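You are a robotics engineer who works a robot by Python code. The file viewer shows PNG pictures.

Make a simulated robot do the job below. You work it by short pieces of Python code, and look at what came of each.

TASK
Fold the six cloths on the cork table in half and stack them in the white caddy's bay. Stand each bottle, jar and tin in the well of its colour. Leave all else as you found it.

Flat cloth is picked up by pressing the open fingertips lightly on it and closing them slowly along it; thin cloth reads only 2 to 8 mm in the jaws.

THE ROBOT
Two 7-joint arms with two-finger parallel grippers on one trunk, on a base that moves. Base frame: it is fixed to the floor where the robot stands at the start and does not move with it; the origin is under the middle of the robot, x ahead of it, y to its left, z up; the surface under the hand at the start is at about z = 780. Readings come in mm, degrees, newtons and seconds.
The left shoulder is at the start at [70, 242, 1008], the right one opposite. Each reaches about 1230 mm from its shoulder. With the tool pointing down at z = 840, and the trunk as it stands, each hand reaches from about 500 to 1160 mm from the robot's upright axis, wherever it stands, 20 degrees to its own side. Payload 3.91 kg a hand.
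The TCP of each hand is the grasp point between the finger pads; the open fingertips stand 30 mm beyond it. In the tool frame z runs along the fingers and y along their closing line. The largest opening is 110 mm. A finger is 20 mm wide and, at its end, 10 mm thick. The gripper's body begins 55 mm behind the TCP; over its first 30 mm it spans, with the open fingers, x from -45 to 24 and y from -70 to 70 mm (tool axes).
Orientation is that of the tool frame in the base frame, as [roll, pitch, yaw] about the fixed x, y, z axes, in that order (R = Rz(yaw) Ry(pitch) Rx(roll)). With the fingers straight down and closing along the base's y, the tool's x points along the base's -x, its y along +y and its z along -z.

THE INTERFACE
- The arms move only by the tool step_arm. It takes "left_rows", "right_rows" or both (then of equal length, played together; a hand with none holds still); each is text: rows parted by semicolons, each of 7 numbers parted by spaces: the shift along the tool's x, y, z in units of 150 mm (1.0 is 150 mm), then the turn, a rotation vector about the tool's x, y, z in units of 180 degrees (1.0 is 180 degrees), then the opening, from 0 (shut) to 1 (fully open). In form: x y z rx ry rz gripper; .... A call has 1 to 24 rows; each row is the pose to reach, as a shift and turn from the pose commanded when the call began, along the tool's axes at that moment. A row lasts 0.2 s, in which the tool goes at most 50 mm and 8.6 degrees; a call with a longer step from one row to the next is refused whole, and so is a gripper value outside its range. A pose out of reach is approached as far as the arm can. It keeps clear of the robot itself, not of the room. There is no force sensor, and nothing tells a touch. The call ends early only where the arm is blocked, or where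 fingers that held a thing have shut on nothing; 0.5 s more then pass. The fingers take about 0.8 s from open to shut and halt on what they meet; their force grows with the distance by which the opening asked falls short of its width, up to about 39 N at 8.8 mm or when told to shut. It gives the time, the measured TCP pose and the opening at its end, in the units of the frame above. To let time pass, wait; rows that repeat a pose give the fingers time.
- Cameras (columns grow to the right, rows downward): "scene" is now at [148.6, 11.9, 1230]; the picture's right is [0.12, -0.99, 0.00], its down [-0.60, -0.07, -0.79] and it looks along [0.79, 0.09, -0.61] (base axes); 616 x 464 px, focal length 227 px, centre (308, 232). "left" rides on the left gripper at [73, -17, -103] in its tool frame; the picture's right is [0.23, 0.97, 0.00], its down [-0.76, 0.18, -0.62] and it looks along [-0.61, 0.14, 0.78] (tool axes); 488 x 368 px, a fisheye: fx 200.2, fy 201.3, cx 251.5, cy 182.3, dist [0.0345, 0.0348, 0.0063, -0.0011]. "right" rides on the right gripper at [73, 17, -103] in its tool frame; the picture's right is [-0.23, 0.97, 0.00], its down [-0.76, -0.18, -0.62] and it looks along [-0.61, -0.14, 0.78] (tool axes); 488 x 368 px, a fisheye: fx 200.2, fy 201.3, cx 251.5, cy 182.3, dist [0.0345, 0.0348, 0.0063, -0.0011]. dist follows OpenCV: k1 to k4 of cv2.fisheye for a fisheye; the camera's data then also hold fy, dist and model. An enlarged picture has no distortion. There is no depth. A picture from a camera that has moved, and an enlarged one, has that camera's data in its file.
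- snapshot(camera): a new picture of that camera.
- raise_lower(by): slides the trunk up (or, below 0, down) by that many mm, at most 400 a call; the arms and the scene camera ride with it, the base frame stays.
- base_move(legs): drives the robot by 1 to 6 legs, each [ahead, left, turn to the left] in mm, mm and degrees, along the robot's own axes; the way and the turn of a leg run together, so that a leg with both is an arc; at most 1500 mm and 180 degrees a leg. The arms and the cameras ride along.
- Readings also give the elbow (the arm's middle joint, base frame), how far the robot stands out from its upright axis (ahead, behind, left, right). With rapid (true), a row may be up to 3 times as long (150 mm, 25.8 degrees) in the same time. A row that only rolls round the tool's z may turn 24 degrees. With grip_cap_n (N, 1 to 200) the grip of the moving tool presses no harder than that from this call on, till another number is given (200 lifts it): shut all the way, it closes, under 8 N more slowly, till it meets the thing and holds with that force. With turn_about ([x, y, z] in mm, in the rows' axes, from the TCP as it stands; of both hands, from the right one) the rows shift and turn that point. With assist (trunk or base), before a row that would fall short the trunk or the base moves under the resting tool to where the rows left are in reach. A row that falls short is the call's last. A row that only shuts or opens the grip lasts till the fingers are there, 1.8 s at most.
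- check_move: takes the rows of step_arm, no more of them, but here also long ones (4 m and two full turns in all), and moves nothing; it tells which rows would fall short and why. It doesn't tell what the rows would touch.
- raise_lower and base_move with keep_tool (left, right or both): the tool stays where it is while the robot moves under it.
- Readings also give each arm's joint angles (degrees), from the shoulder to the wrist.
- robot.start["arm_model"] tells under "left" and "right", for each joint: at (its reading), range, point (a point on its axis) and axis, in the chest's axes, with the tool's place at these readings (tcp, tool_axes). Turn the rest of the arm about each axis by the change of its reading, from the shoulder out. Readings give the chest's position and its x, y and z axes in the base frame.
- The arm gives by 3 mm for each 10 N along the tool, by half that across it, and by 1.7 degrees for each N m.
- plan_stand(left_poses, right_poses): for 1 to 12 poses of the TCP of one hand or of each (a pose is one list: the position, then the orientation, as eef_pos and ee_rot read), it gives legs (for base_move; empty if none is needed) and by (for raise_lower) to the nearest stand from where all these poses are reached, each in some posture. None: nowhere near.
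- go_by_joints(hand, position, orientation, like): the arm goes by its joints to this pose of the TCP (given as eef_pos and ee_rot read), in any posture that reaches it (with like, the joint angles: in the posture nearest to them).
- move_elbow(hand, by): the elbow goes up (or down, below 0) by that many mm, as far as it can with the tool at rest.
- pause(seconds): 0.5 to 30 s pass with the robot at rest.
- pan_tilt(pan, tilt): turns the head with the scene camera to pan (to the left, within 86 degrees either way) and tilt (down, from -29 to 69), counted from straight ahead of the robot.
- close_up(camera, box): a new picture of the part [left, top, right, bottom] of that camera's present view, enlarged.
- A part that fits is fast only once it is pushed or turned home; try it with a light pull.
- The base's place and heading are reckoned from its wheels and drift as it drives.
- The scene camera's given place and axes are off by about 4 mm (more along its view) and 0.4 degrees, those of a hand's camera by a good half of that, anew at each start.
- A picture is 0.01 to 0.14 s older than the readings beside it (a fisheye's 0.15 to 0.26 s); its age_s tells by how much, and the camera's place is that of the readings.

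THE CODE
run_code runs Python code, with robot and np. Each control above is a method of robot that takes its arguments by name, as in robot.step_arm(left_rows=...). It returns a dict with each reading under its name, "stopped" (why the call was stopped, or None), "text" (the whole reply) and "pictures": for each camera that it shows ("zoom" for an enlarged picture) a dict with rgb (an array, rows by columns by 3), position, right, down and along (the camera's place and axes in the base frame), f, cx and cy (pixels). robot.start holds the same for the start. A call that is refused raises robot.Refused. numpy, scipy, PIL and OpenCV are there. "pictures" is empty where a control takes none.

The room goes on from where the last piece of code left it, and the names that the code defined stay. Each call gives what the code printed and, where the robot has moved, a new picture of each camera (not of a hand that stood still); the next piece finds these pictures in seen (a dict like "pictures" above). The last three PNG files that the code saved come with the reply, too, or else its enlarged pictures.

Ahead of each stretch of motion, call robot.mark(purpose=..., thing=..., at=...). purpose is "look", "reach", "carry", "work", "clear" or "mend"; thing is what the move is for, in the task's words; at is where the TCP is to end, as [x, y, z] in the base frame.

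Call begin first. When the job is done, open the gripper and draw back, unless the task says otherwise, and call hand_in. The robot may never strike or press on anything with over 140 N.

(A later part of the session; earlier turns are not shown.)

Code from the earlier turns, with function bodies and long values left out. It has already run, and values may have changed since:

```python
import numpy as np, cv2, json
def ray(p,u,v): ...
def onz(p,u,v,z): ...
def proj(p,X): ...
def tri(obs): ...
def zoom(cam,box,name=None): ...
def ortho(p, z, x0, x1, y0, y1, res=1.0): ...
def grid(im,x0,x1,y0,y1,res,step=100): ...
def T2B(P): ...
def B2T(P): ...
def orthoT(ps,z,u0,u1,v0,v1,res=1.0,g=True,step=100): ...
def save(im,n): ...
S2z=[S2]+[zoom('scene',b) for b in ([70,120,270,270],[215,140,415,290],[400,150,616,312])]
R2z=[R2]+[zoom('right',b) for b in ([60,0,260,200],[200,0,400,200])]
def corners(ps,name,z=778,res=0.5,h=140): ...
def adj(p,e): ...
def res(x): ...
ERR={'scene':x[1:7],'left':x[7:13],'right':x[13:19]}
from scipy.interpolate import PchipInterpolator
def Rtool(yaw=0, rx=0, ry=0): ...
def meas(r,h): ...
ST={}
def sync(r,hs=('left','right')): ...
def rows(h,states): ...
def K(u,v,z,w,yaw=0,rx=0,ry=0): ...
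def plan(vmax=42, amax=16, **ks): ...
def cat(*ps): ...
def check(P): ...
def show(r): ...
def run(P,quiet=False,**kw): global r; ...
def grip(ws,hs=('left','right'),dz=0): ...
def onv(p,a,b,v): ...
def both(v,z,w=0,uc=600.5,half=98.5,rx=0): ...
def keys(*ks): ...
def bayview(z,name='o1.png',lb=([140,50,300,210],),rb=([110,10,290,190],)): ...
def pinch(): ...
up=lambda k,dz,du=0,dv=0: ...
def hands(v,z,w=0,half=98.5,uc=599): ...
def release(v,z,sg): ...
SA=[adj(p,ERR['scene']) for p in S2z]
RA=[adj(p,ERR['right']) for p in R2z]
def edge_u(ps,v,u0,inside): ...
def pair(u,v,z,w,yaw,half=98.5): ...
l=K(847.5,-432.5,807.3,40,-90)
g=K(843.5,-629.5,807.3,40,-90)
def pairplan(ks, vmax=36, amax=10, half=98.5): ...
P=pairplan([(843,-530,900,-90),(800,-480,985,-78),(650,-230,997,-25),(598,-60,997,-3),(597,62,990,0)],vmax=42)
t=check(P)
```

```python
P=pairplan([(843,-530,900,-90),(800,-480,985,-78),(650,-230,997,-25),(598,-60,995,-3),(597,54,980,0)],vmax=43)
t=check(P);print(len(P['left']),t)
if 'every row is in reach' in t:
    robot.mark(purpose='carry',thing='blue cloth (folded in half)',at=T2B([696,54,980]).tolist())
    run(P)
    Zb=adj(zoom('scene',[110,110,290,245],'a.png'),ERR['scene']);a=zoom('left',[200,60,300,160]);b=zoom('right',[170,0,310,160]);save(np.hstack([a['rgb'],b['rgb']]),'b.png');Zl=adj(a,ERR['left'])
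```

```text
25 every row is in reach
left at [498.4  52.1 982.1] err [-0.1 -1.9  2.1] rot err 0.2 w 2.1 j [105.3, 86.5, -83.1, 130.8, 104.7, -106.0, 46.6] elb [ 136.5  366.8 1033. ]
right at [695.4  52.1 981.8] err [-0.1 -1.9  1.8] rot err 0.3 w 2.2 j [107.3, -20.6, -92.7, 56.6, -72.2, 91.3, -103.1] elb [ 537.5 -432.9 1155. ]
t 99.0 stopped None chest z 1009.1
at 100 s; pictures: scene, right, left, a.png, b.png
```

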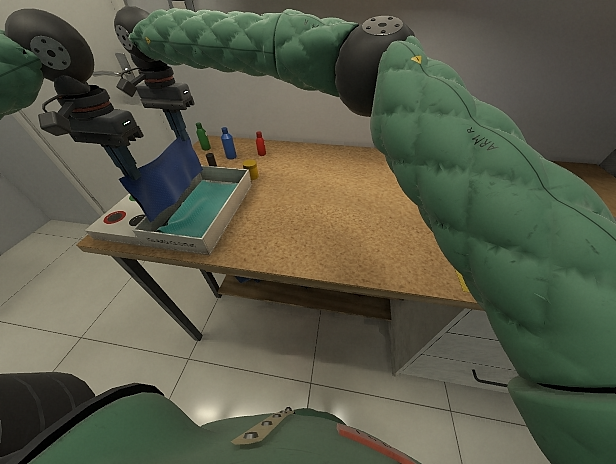

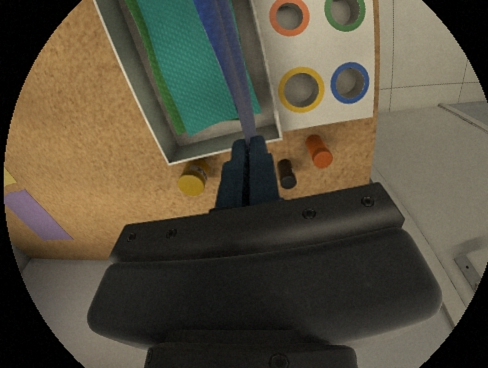

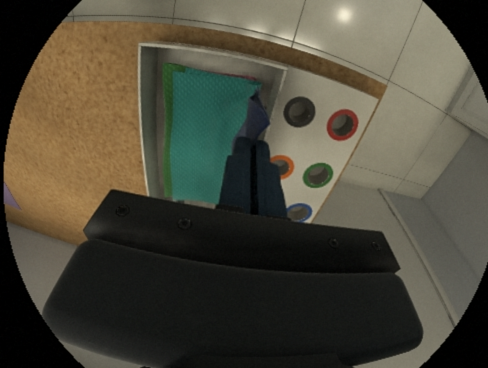

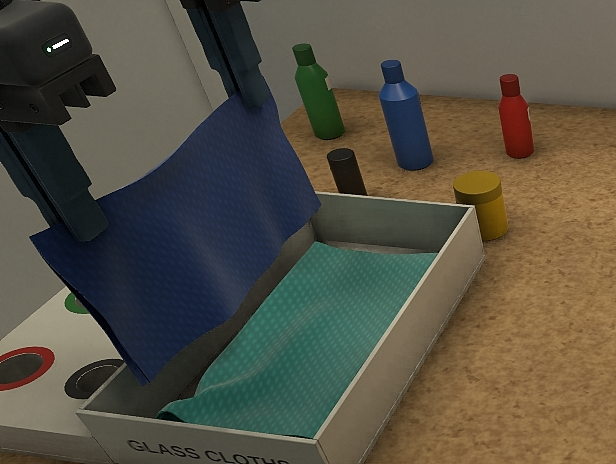

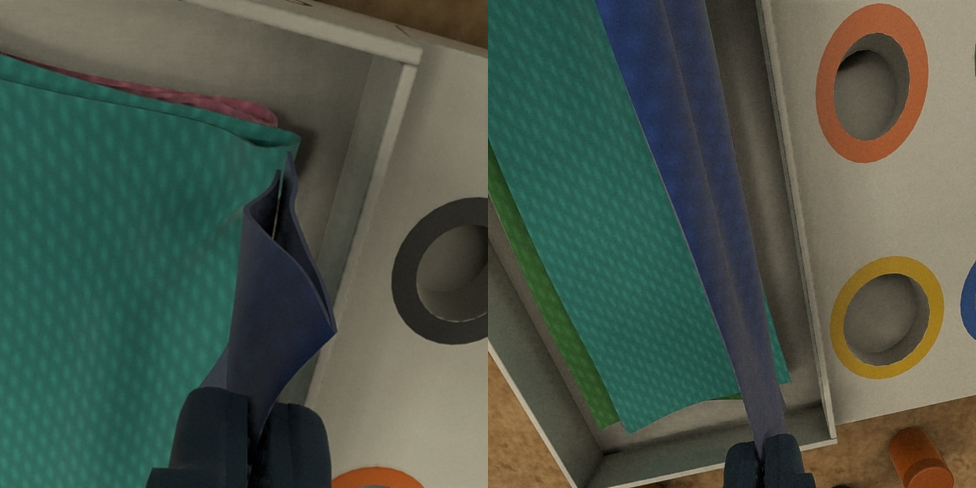

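```python
Zr=adj(b,ERR['right'])
for uv in [(108,0),(152,130),(205,270),(250,380)]: print([B2T(onz(Zr,*uv,z)) for z in (840,880)])
for p,q in [((143,383),(291,153)),((150,380),(279,170))]:
    X,e=tri([(Zb,*p),(Zl,*q)]);print(B2T(X),e)
for uv in [(180,355),(235,315),(270,262),(320,207)]: print([B2T(onz(Zb,*uv,z)) for z in (835,842)])
for v,z in [(60,960),(62,940),(66,935),(70,930)]: print(v,z,check({h:np.array(k) for h,k in keys(hands(v,z,uc=597)).items()}))
```

```text
[array([553.8,  21. , 840. ]), array([564.7,  29. , 880. ])]
[array([590. ,  22.4, 840. ]), array([595. ,  30.2, 880. ])]
[array([642.7,  27. , 840. ]), array([639.1,  34.1, 880. ])]
[array([699.4,  33.9, 840. ]), array([686.6,  39.8, 880. ])]
[475.8  55.8 837.4] [np.float64(3.1), np.float64(3.1)]
[480.6  53.9 836.4] [np.float64(2.9), np.float64(2.9)]
[array([513.6,  49.7, 835. ]), array([506.7,  41.6, 842. ])]
[array([565.1,  35.9, 835. ]), array([557.4,  28.2, 842. ])]
[array([637.9,  47.3, 835. ]), array([628.8,  39.3, 842. ])]
[array([729.6,  48.5, 835. ]), array([718.9,  40.5, 842. ])]
60 960 every row is in reach
62 940 every row is in reach
66 935 every row is in reach
70 930 every row is in reach
at 103 s; pictures: scene
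```

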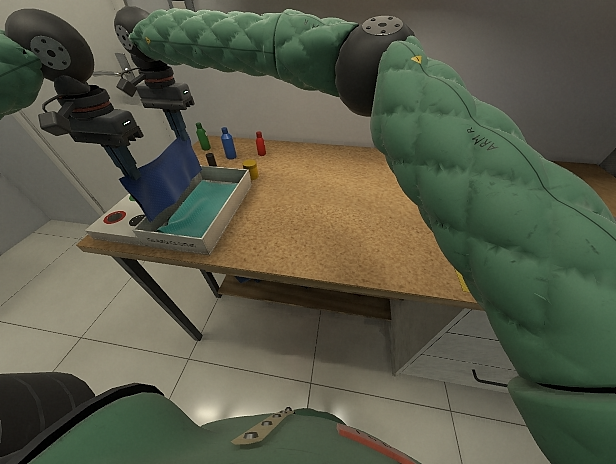

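```python
H=lambda v,z,w=0:hands(v,z,w,half=99.5,uc=597)
robot.mark(purpose='carry',thing='blue cloth',at=T2B([696,42,843]).tolist())
run(plan(vmax=28,amax=10,**keys(H(-10,966),H(-76,956))),quiet=True)
P=plan(vmax=18,amax=8,**keys(H(-76,937),H(-56,914),H(22,848),H(42,843)))
run(P)
zoom('scene',[110,140,290,275],'a.png')
_=bayview(803,lb=([110,70,290,210],),rb=([70,10,290,210],))
```

```text
left at [497.2  40.5 844.6] err [-0.3 -1.5  1.6] rot err 0.2 w 2.1 j [94.6, 88.8, -90.1, 135.0, 92.4, -93.0, 46.5] elb [ 119.   368.8 1013. ]
right at [695.6  40.2 844. ] err [-0.9 -1.8  1. ] rot err 0.2 w 2.2 j [99.2, -18.8, -98.2, 62.2, -77.6, 84.1, -100.4] elb [ 560.4 -448.4 1084. ]
t 108.2 stopped None chest z 1008.6
at 108 s; pictures: scene, right, left, a.png, o1.png
```

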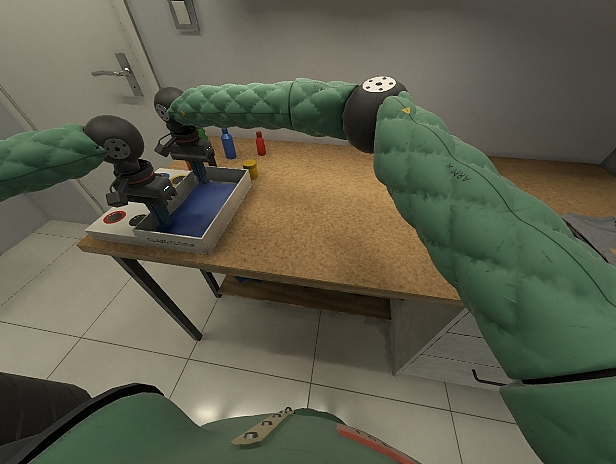

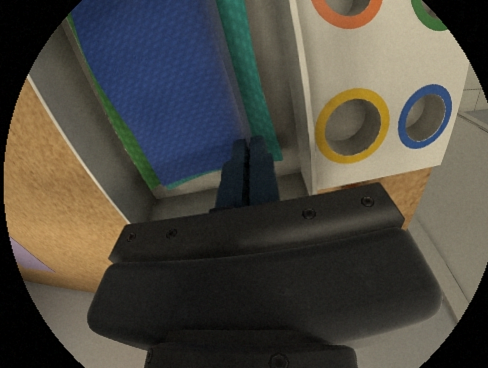

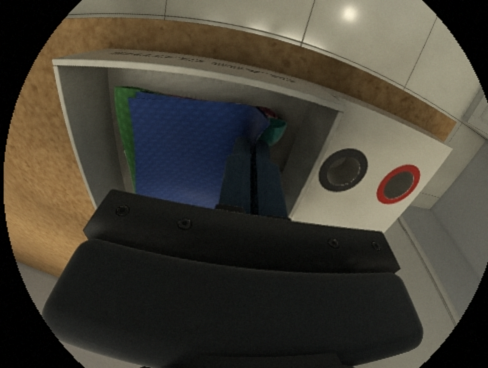

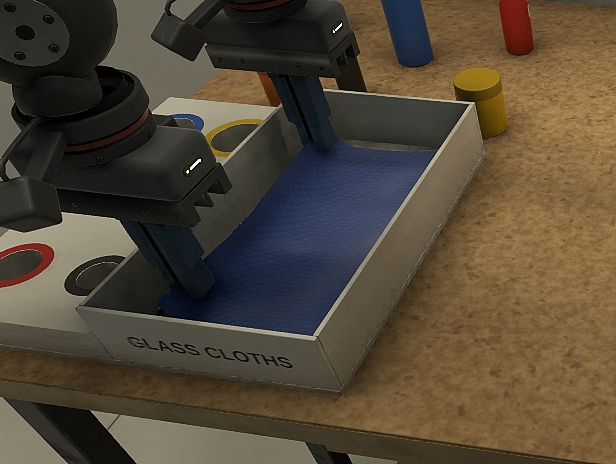

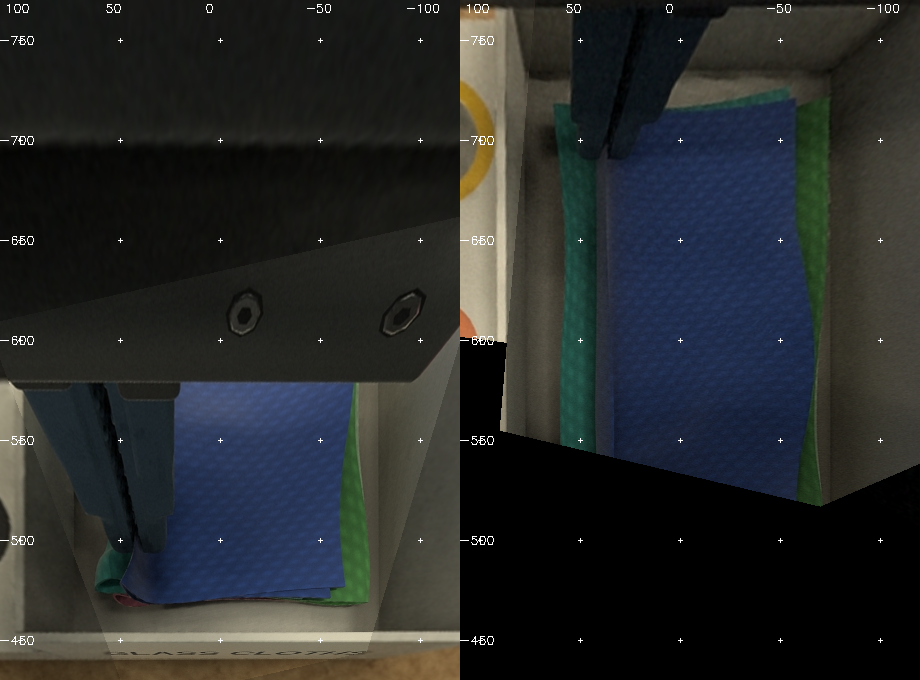

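```python
robot.mark(purpose='clear',thing='blue cloth',at=T2B([696,40,915]).tolist())
run({h:np.array(k) for h,k in keys(H(46,843,20)).items()},quiet=True)
run(plan(vmax=30,amax=10,**keys(H(50,866,22),H(40,918,30))))
zoom('scene',[110,140,290,275],'a.png')
_=bayview(805)
```

```text
left at [497.3  39.  919.6] err [-0.2 -1.   1.6] rot err 0.2 w 30.1 j [98.3, 87.5, -83.6, 133.7, 99.8, -100.1, 47.4] elb [ 129.2  368.  1021. ]
right at [695.9  38.1 919.3] err [-0.6 -1.9  1.3] rot err 0.2 w 30.1 j [103.9, -18.4, -95.2, 61.3, -74.0, 87.6, -101.4] elb [ 553.8 -452.2 1125. ]
t 111.6 stopped None chest z 1007.6
at 112 s; pictures: scene, right, left, a.png, o1.png
```

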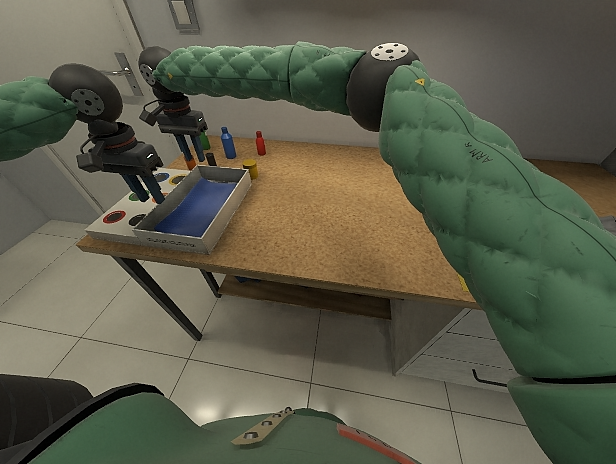

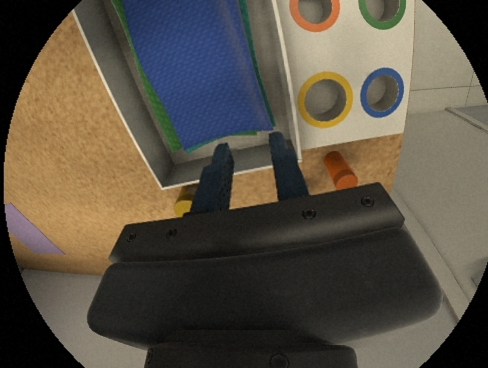

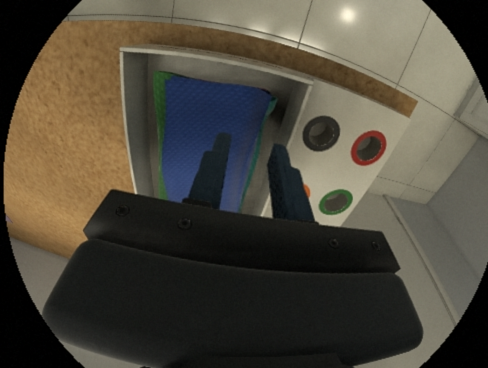

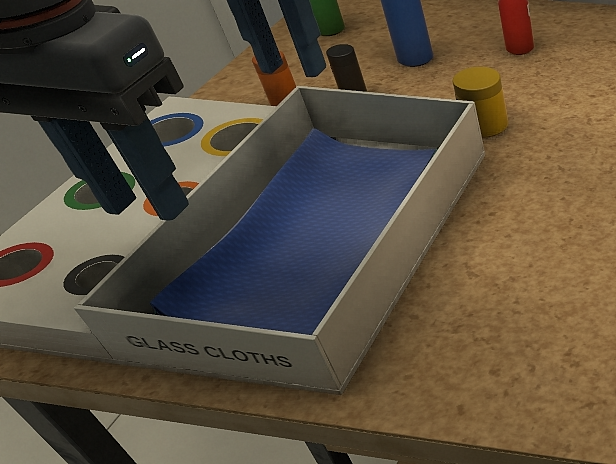

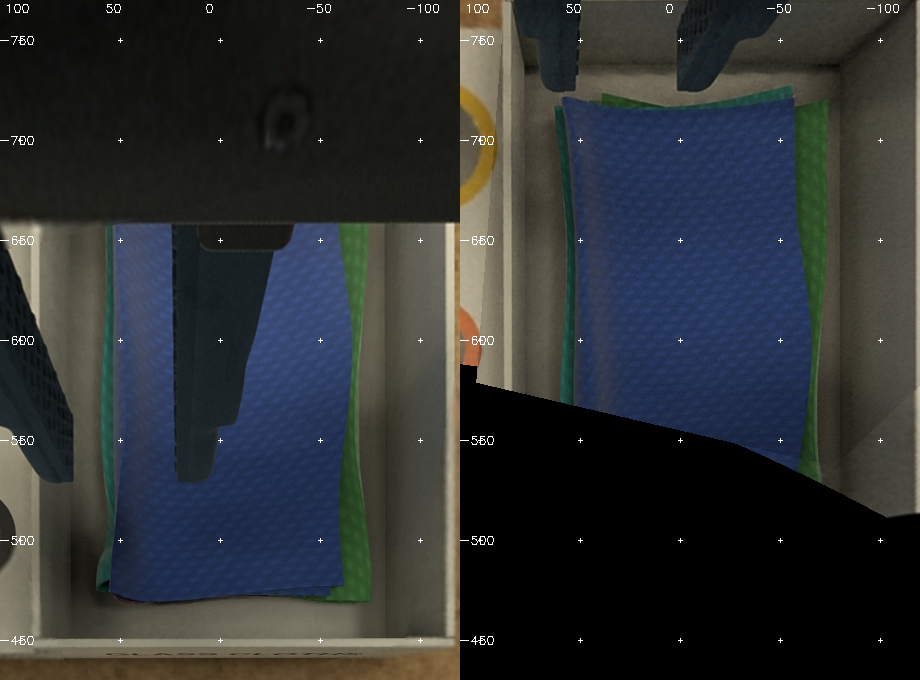

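```python
Zb=adj(zoom('scene',[110,140,290,275]),ERR['scene'])
for uv,v in [((316,128),57),((240,222),52),((152,303),54)]: print(onv(Zb,*uv,v))
l=K(465.5,-805.5,807.3,40);g=K(662.5,-809,807.3,40)
P=plan(vmax=46,amax=14,left=[K(496,-100,930,36),K(474,-710,900,40),up(l,22)],right=[K(694,-100,930,36),K(671,-712,900,40),up(g,22)])
t=check(P);print(len(P['left']),t)
if 'every row is in reach' in t:
    robot.mark(purpose='reach',thing='yellow cloth',at=T2B(g[:3]).tolist())
    run(P)
```

```text
[722.6  57.  811.2]
[581.   52.  808.9]
[474.   54.  817.5]
22 every row is in reach
left at [ 464.5 -807.   829.2] err [-1.  -1.5 -0.1] rot err 0.3 w 39.1 j [98.4, -12.0, -94.2, 97.6, 96.8, -83.2, 109.3] elb [ 583.1 -321.1 1082.1]
right at [ 661.4 -811.   830.1] err [-1.1 -2.   0.8] rot err 0.1 w 40.2 j [103.1, 68.8, -103.2, 117.2, -86.8, 86.8, -132.6] elb [  287.8 -1147.8  1052. ]
t 117.1 stopped None chest z 1007.9
at 117 s; pictures: scene, right, left, 194_zoom.png
```

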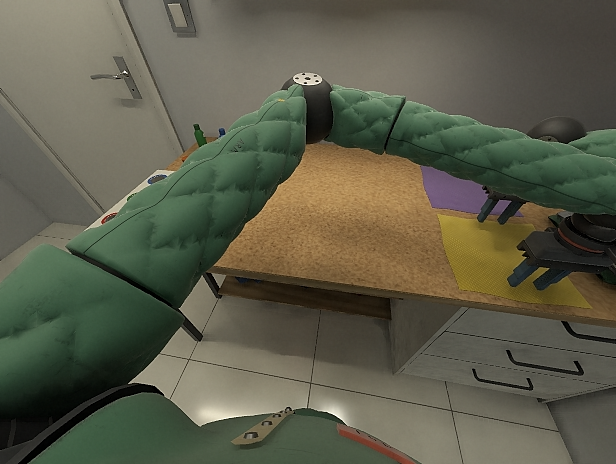

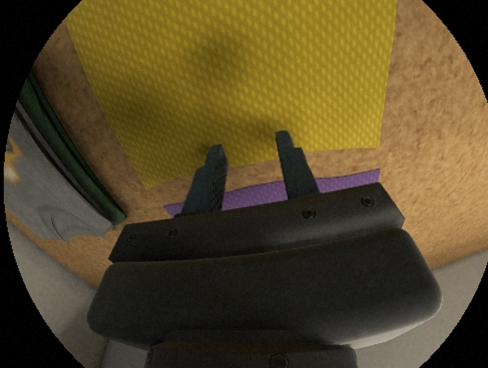

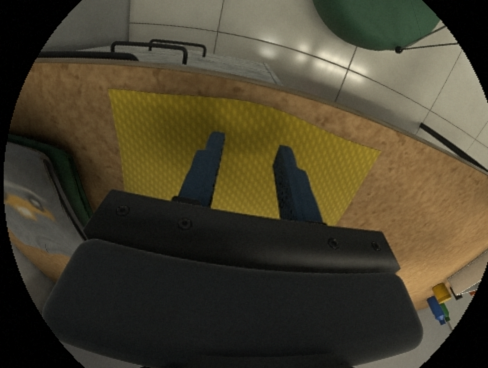

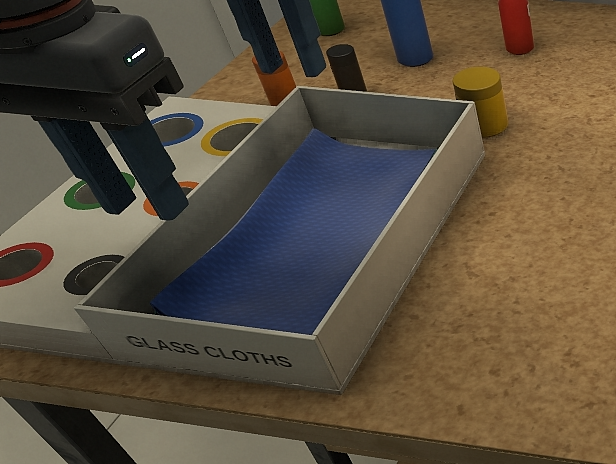

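```python
Lz=[adj(p,ERR['left']) for p in [seen['left']]+[zoom('left',b) for b in ([80,40,240,200],[270,80,430,240])]]
Rz=[adj(p,ERR['right']) for p in [seen['right']]+[zoom('right',b) for b in ([90,70,250,230],[280,50,440,210])]]
cl,cr=corners(Lz,'yellow',778.7),corners(Rz,'yellow',778.7);print(cl,cr)
vn=(cl[-1,1][1]+cl[-1,-1][1])/2;vf=(cr[1,1][1]+cr[1,-1][1])/2;print(vn,vf)
if abs(vn+808.3)<4 and abs(vf+815.8)<4:
    l=K(465.8,(vn-808.3)/2-1+1.5,807.5,40);g=K(662.8,(vf-815.8)/2+2.5+2,807.5,40)
    run(plan(vmax=12,amax=7,left=[l],right=[g]))
    robot.mark(purpose='work',thing='yellow cloth',at=T2B(g[:3]).tolist())
    run(pinch())
```

```text
{(1, 1): array([ 706., -672.]), (1, -1): array([ 683. , -943.5]), (-1, 1): array([ 446., -683.]), (-1, -1): array([ 442., -934.])} {(1, 1): array([ 695.5, -689. ]), (1, -1): array([ 691.5, -938. ])}
-808.5 -813.5
left at [ 464.4 -808.9  811.4] err [-1.4 -1.   3.9] rot err 0.2 w 39.1 j [97.7, -12.4, -95.8, 97.3, 96.0, -81.8, 109.3] elb [ 582.6 -325.1 1075. ]
right at [ 660.9 -812.   811.5] err [-1.9 -1.9  4. ] rot err 0.2 w 40.2 j [101.5, 68.9, -103.7, 117.1, -88.3, 85.3, -132.6] elb [  288.8 -1147.7  1046. ]
t 117.9 stopped None chest z 1008.6
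left at [ 464.4 -809.5  811.4] err [-1.4 -1.6  2.4] rot err 0.2 w 2.1 j [97.6, -12.4, -95.7, 97.2, 96.2, -81.8, 109.2] elb [ 583.5 -325.  1074. ]
right at [ 661.2 -812.2  811.6] err [-1.6 -2.   2.6] rot err 0.3 w 2.2 j [101.5, 69.0, -103.5, 117.2, -88.3, 85.3, -132.6] elb [  287.9 -1148.8  1046. ]
t 121.5 stopped None chest z 1008.1
at 122 s; pictures: scene, right, left, 199_zoom.png, 200_zoom.png, 201_zoom.png
```

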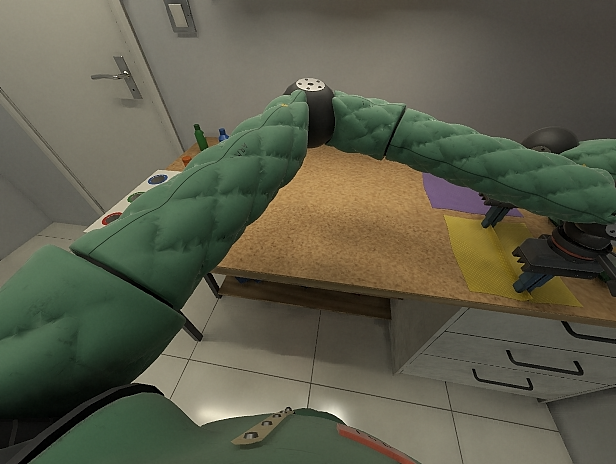

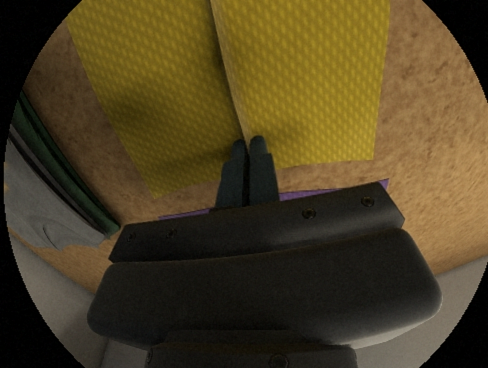

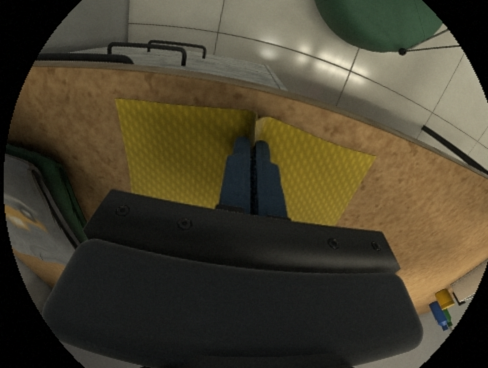

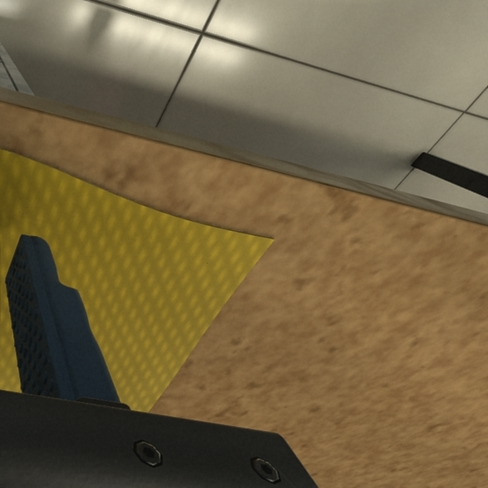

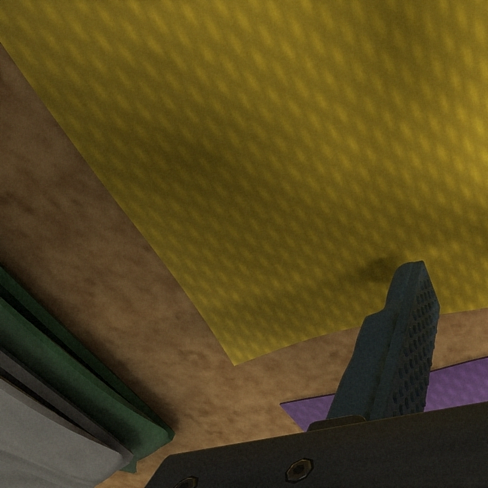

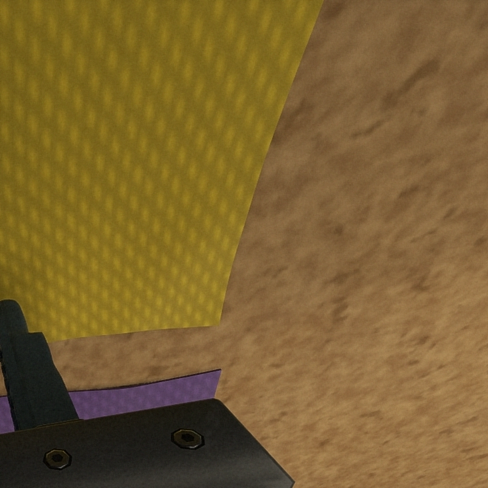

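```python
P=pairplan([(566,-806,900,0),(580,-750,985,0),(598,-450,997,0),(598,-60,995,0),(598,54,982,0)],vmax=47)
t=check(P);print(len(P['left']),t)
if 'every row is in reach' in t:
    robot.mark(purpose='carry',thing='yellow cloth (folded in half)',at=T2B([696,54,982]).tolist())
    run(P)
    Zb=adj(zoom('scene',[110,110,290,245],'a.png'),ERR['scene']);a=zoom('left',[200,60,300,160]);b=zoom('right',[170,0,310,160]);save(np.hstack([a['rgb'],b['rgb']]),'b.png');Zl=adj(a,ERR['left'])
```

```text
26 right hand would fall short: row 24 (row 24: the arm would meet the robot's body; short by 5.0 mm and 0.0 degrees; no clear posture reaches the last pose from here; it does with the base 71.0 mm ahead and 71.0 to the left and the trunk moved by -150.0; it does with the tool turned by [30.0, -3.0, 0.0] degrees about the base axes; with assist the robot looks for a place from which the rows are in reach)
at 122 s; pictures: scene
```

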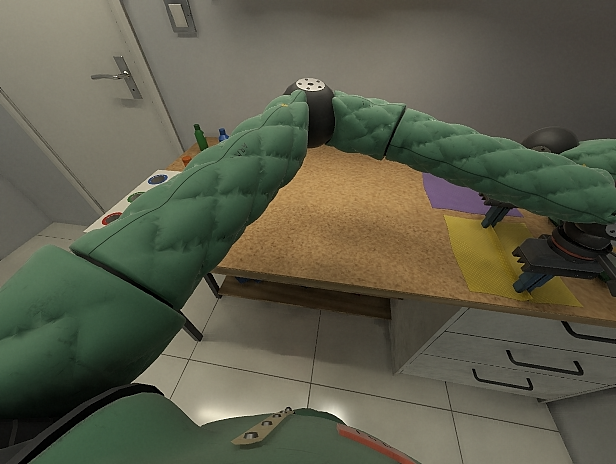

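```python
P=pairplan([(566,-806,900,0),(580,-750,985,0),(598,-450,997,0),(598,-60,995,0),(598,35,984,0)],vmax=47)
t=check(P);print(len(P['left']),t)
if 'every row is in reach' in t:
    robot.mark(purpose='carry',thing='yellow cloth (folded in half)',at=T2B([696,35,984]).tolist())
    run(P)
    Zb=adj(zoom('scene',[110,110,290,245],'a.png'),ERR['scene']);a=zoom('left',[200,60,300,160]);b=zoom('right',[170,0,310,160]);save(np.hstack([a['rgb'],b['rgb']]),'b.png');Zl=adj(a,ERR['left'])
    for v,z in [(56,965),(60,955),(64,945)]: print(v,z,check({h:np.array(k) for h,k in keys(hands(v,z,uc=598)).items()}))
```

```text
26 every row is in reach
left at [499.2  33.2 985.7] err [-0.3 -1.8  1.7] rot err 0.2 w 2.1 j [97.8, 84.6, -74.6, 131.4, 105.6, -106.8, 49.5] elb [ 154.8  363.9 1030. ]
right at [696.4  32.7 985.3] err [-0.1 -2.3  1.3] rot err 0.1 w 2.2 j [108.4, -18.2, -93.6, 59.9, -70.6, 90.4, -102.6] elb [ 543.9 -454.3 1165. ]
t 128.5 stopped None chest z 1007.9
56 965 every row is in reach
60 955 every row is in reach
64 945 every row is in reach
at 130 s; pictures: scene, right, left, a.png, b.png
```

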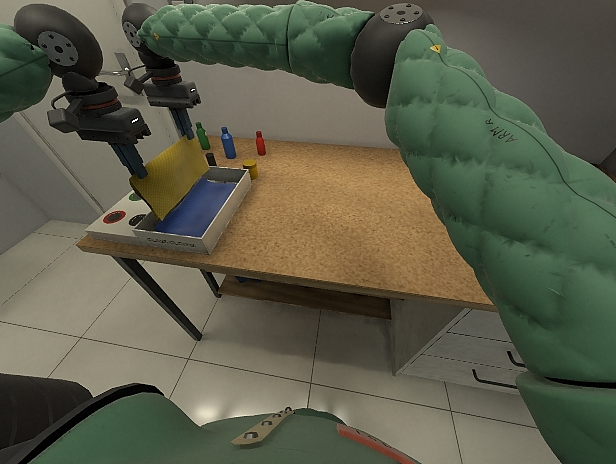

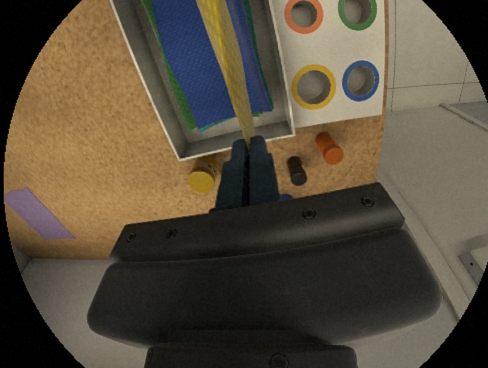

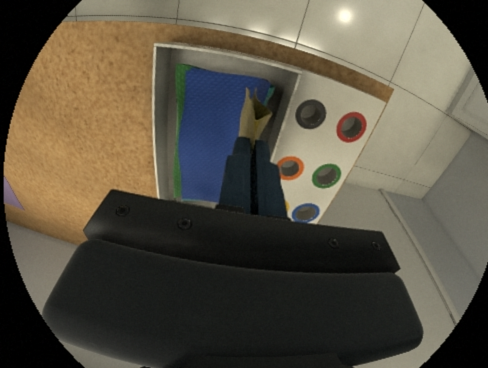

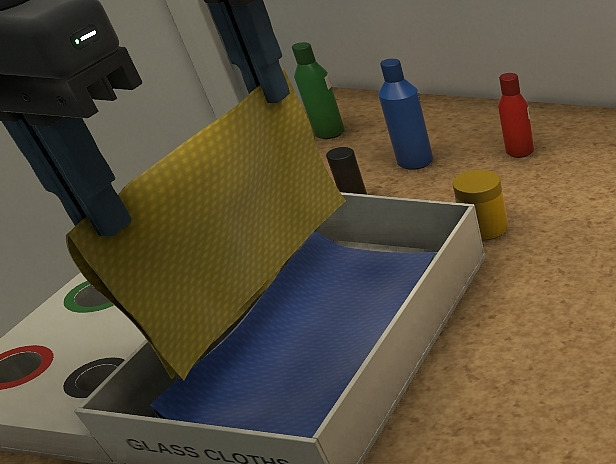

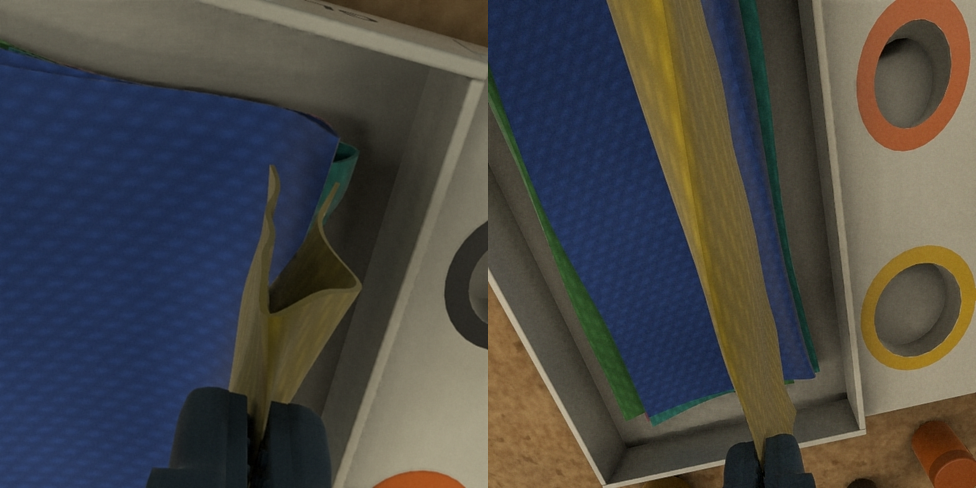

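```python
H=lambda v,z,w=0:hands(v,z,w,half=99,uc=597.5)
robot.mark(purpose='carry',thing='yellow cloth',at=T2B([696,-55,843]).tolist())
P=plan(vmax=18,amax=8,**keys(H(55,966),H(55,947),H(36,923),H(-36,850),H(-55,843)))
print(P['left'][:,1:3].round().tolist(),check(P))
run(P)
zoom('scene',[110,140,290,275],'a.png')
_=bayview(808,lb=([230,70,410,230],),rb=([220,0,400,200],))
```

```text
[[42.0, 981.0], [54.0, 970.0], [55.0, 953.0], [50.0, 936.0], [37.0, 924.0], [25.0, 910.0], [14.0, 896.0], [3.0, 883.0], [-10.0, 870.0], [-23.0, 858.0], [-38.0, 849.0], [-49.0, 845.0], [-55.0, 843.0]] every row is in reach
left at [497.6 -56.2 844.8] err [-0.9 -1.2  1.8] rot err 0.3 w 2.1 j [91.8, 78.9, -87.1, 139.0, 93.0, -93.0, 60.5] elb [ 210.5  352.1 1015. ]
right at [695.9 -58.3 844.9] err [-0.6 -3.3  1.9] rot err 0.1 w 2.2 j [102.3, -7.8, -100.9, 77.3, -75.7, 80.4, -97.6] elb [ 585.9 -549.2 1115. ]
t 133.6 stopped None chest z 1007.9
at 134 s; pictures: scene, right, left, a.png, o1.png
```

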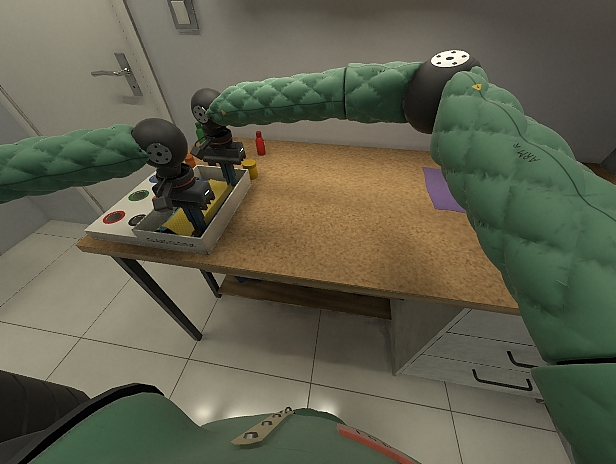

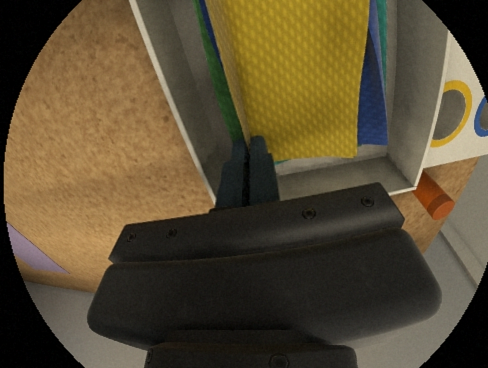

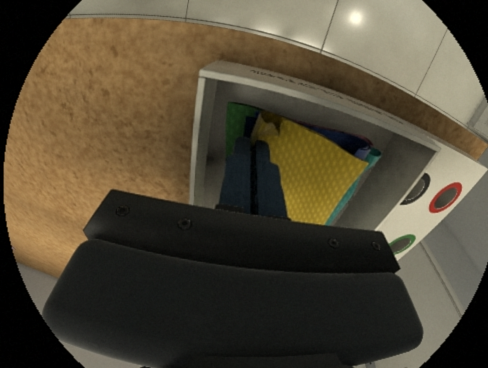

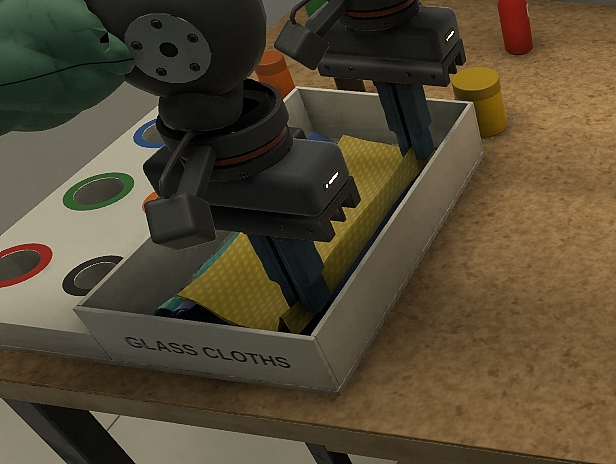

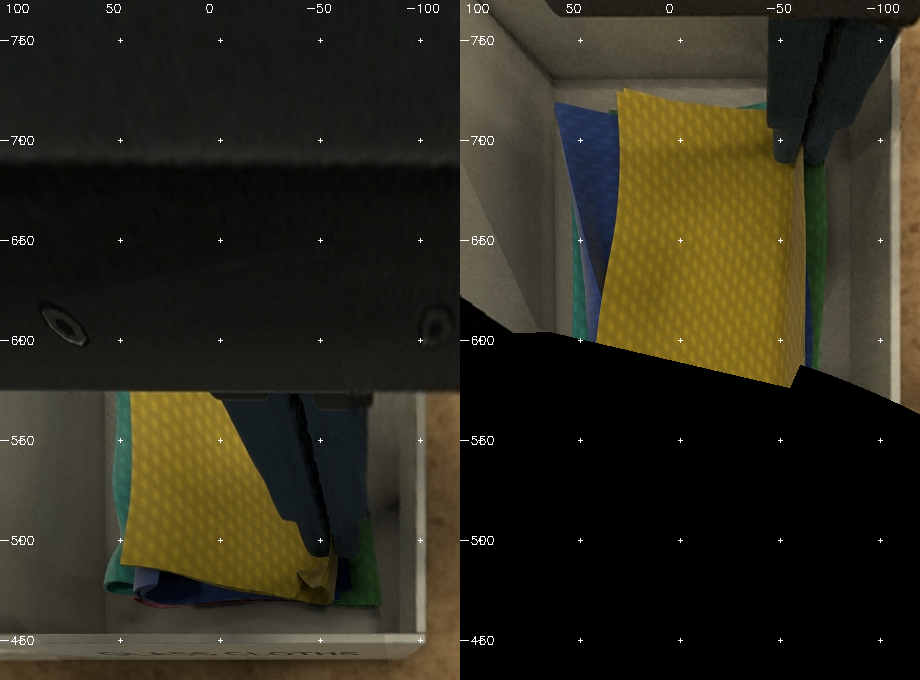

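```python
a=zoom('left',[330,125,400,195]);b=zoom('left',[230,95,320,165]);save(np.hstack([a['rgb'],b['rgb']]),'a.png')
a=zoom('right',[320,0,420,100]);b=zoom('right',[320,80,410,170]);save(np.hstack([a['rgb'],b['rgb']]),'b.png')
zoom('scene',[148,195,208,240],'c.png')
```

```text
at 139 s; pictures: a.png, b.png, c.png
```

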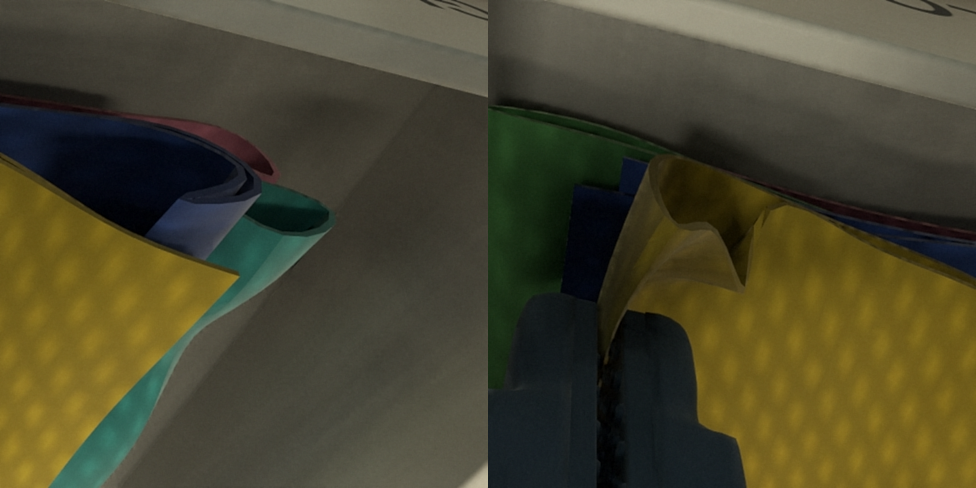

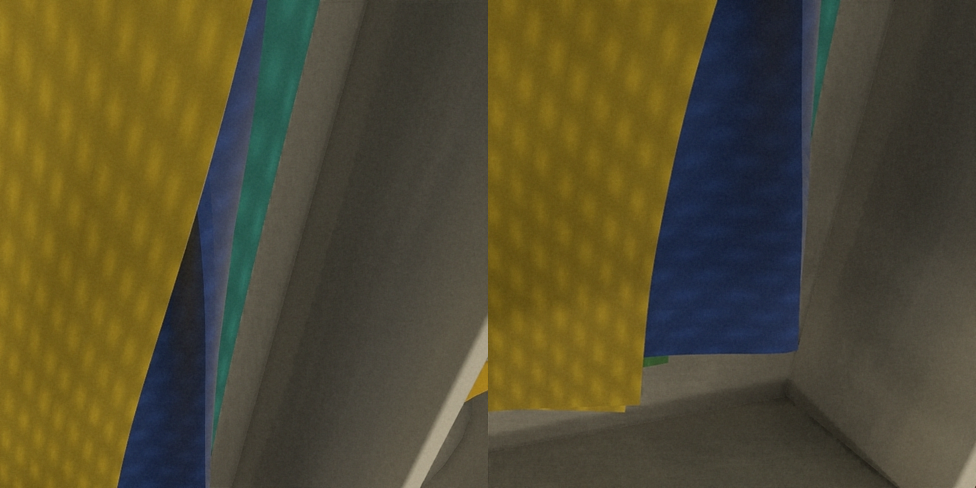

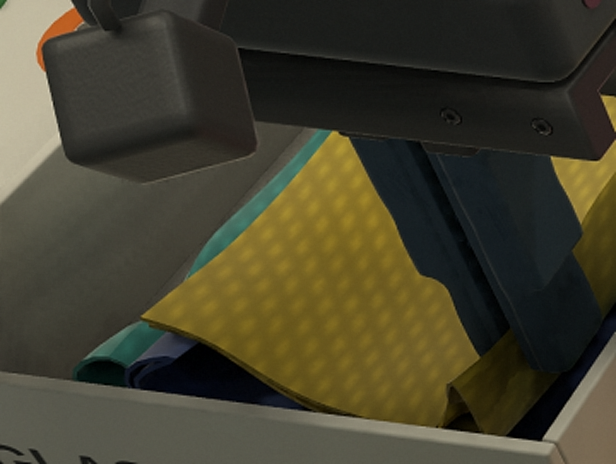

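```python
robot.mark(purpose='mend',thing='blue cloth (rolled fold under the yellow one)',at=T2B([696,-10,982]).tolist())
P=plan(vmax=24,amax=9,**keys(H(-30,875),H(15,935),H(15,972),H(-10,982)))
run(P)
zoom('scene',[110,140,290,275],'a.png')
_=bayview(808,lb=([230,50,380,220],),rb=([200,0,350,150],))
zoom('left',[260,60,340,140],'b.png')
```

```text
left at [497.8 -11.6 983.5] err [-0.7 -1.6  1.5] rot err 0.3 w 2.1 j [99.1, 80.7, -75.9, 133.7, 106.7, -105.6, 55.8] elb [ 190.8  356.9 1037. ]
right at [696.5 -13.2 983.5] err [-0.  -3.2  1.5] rot err 0.1 w 2.2 j [108.5, -12.6, -93.8, 67.6, -70.8, 89.5, -100.8] elb [ 559.6 -503.9 1172. ]
t 141.9 stopped None chest z 1008.0
at 143 s; pictures: scene, right, left, a.png, o1.png, b.png
```

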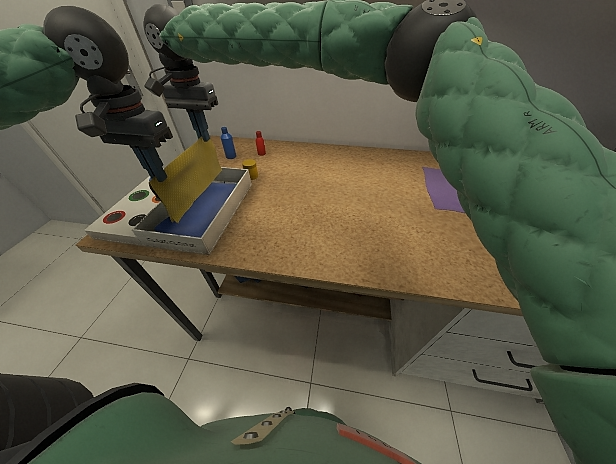

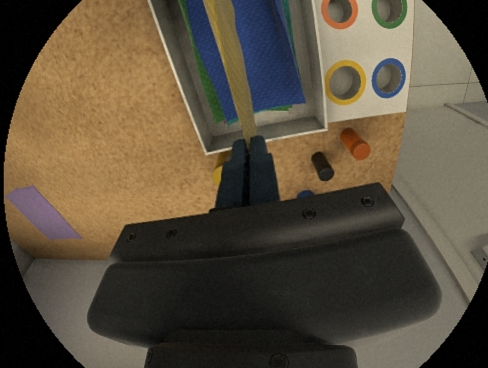

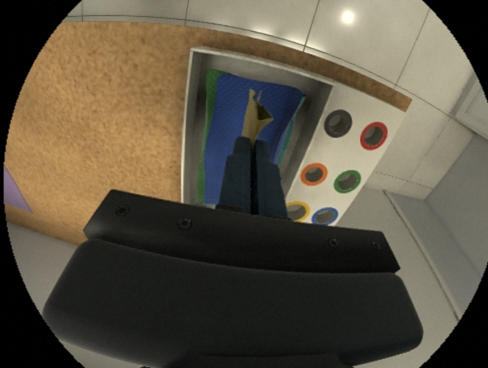

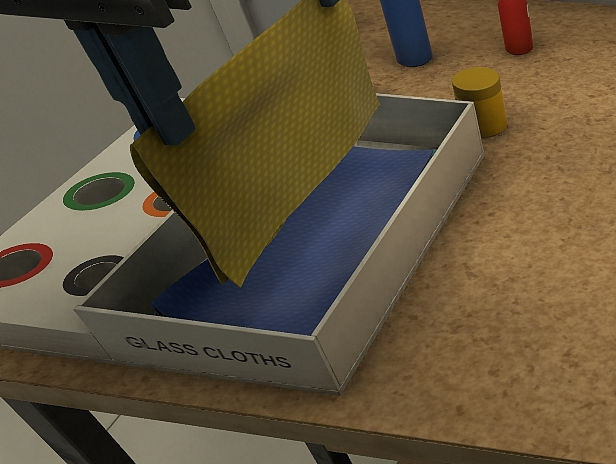

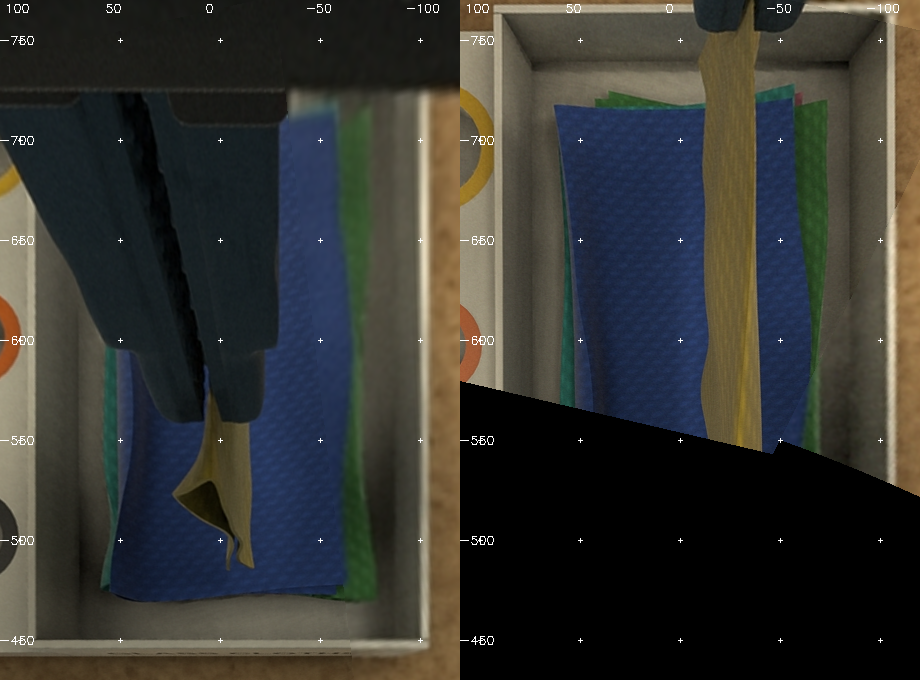

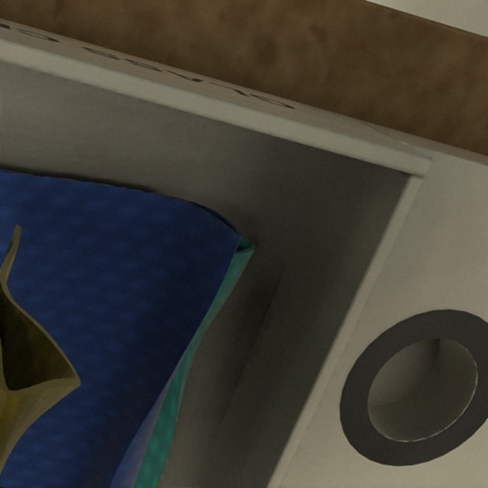

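```python
robot.mark(purpose='carry',thing='yellow cloth',at=T2B([696,44,845]).tolist())
P=plan(vmax=18,amax=8,**keys(H(-68,970),H(-76,940),H(-57,916),H(22,851),H(44,845)))
print(P['left'][:,1:3].round().tolist())
run(P)
zoom('scene',[110,140,290,275],'a.png')
_=bayview(808,lb=([110,70,310,210],),rb=([70,10,310,210],))
zoom('left',[220,85,310,175],'b.png')
```

```text
[[-18.0, 982.0], [-33.0, 981.0], [-50.0, 978.0], [-66.0, 971.0], [-74.0, 956.0], [-76.0, 939.0], [-66.0, 925.0], [-54.0, 913.0], [-42.0, 900.0], [-30.0, 888.0], [-17.0, 876.0], [-3.0, 865.0], [11.0, 856.0], [27.0, 849.0], [38.0, 846.0], [44.0, 845.0]]
left at [497.7  41.8 847.2] err [-0.8 -2.2  2.2] rot err 0.1 w 2.1 j [87.5, 88.8, -82.6, 134.7, 92.8, -93.5, 46.4] elb [ 119.   368.8 1012. ]
right at [696.4  42.3 846.9] err [-0.1 -1.7  1.9] rot err 0.1 w 2.2 j [100.5, -19.2, -99.6, 61.7, -75.4, 83.0, -101.0] elb [ 558.  -445.7 1094. ]
t 147.8 stopped None chest z 1008.7
at 149 s; pictures: scene, right, left, a.png, o1.png, b.png
```

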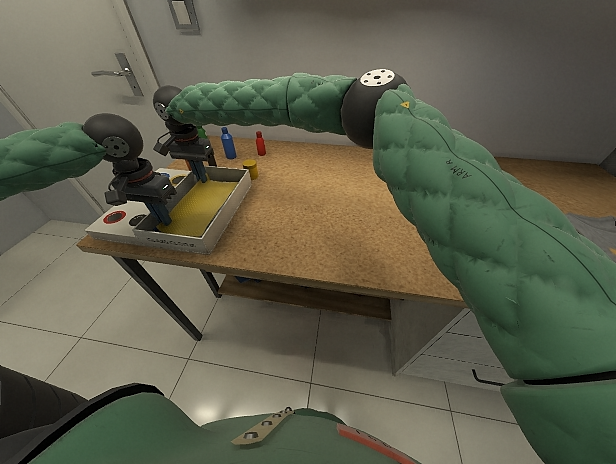

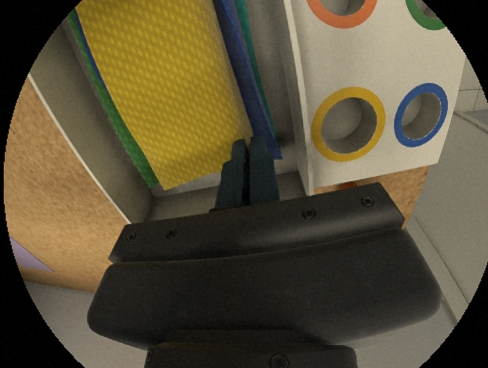

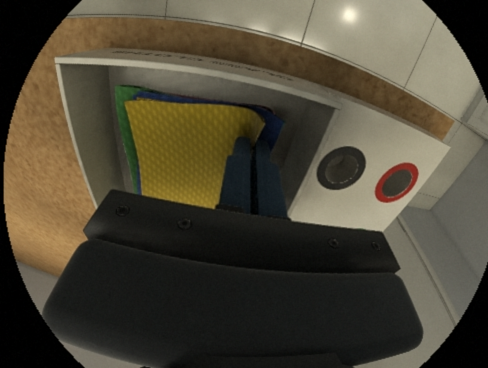

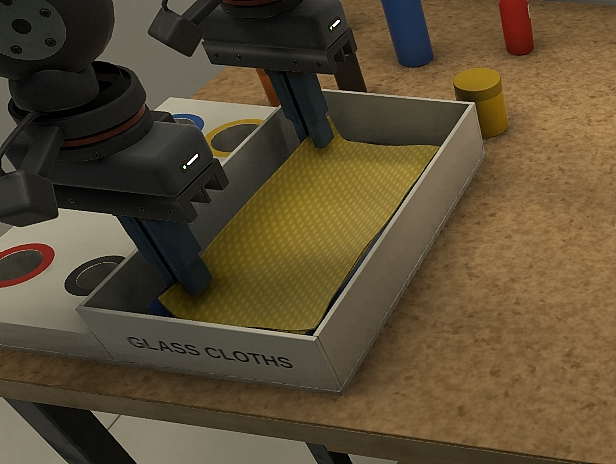

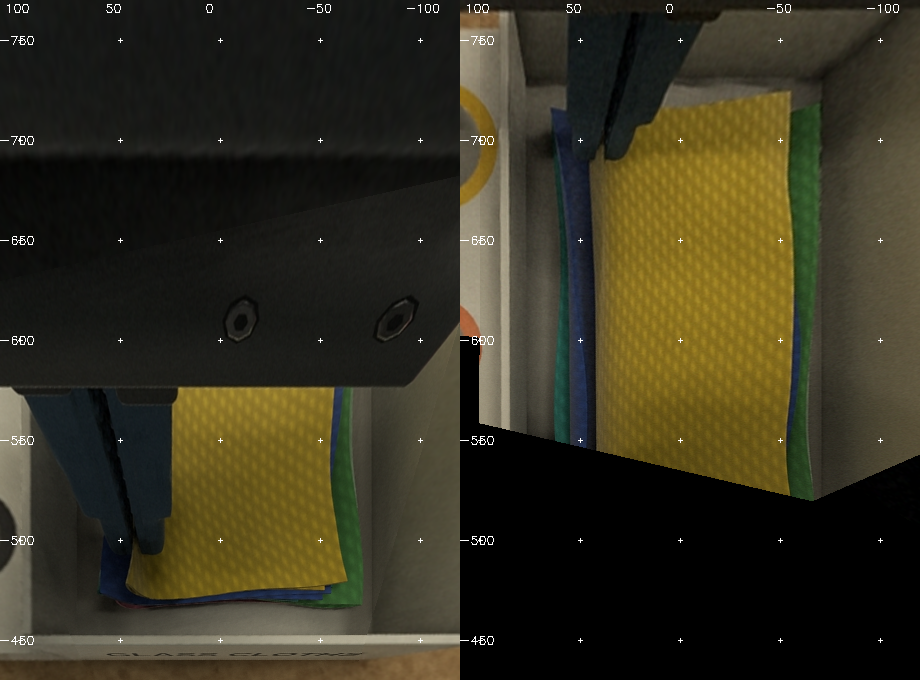

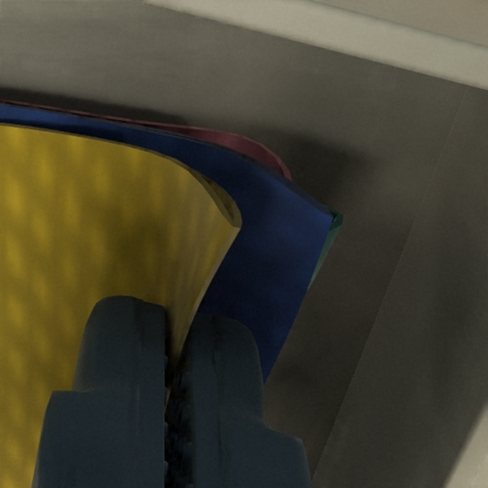

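```python
robot.mark(purpose='clear',thing='yellow cloth',at=T2B([696,42,920]).tolist())
def release2(v,z):
    run({h:np.array(k) for h,k in keys(H(v+2,z,16)).items()},quiet=True)
    run(plan(vmax=30,amax=9,**keys(H(v+10,z+9,16),H(v+12,z+26,16),H(42,922,30))))
release2(44,845)
Zb=adj(zoom('scene',[110,140,290,275],'a.png'),ERR['scene'])
_=bayview(812)
```

```text
left at [497.7  40.8 924. ] err [-0.8 -1.2  2. ] rot err 0.3 w 30.1 j [91.3, 87.2, -76.0, 133.4, 99.9, -101.2, 47.4] elb [ 131.2  368.2 1020. ]
right at [696.1  40.5 924. ] err [-0.4 -1.5  2. ] rot err 0.2 w 30.1 j [104.6, -18.9, -95.9, 60.6, -73.0, 87.5, -101.8] elb [ 550.2 -447.6 1132. ]
t 151.9 stopped None chest z 1008.6
at 152 s; pictures: scene, right, left, a.png, o1.png
```

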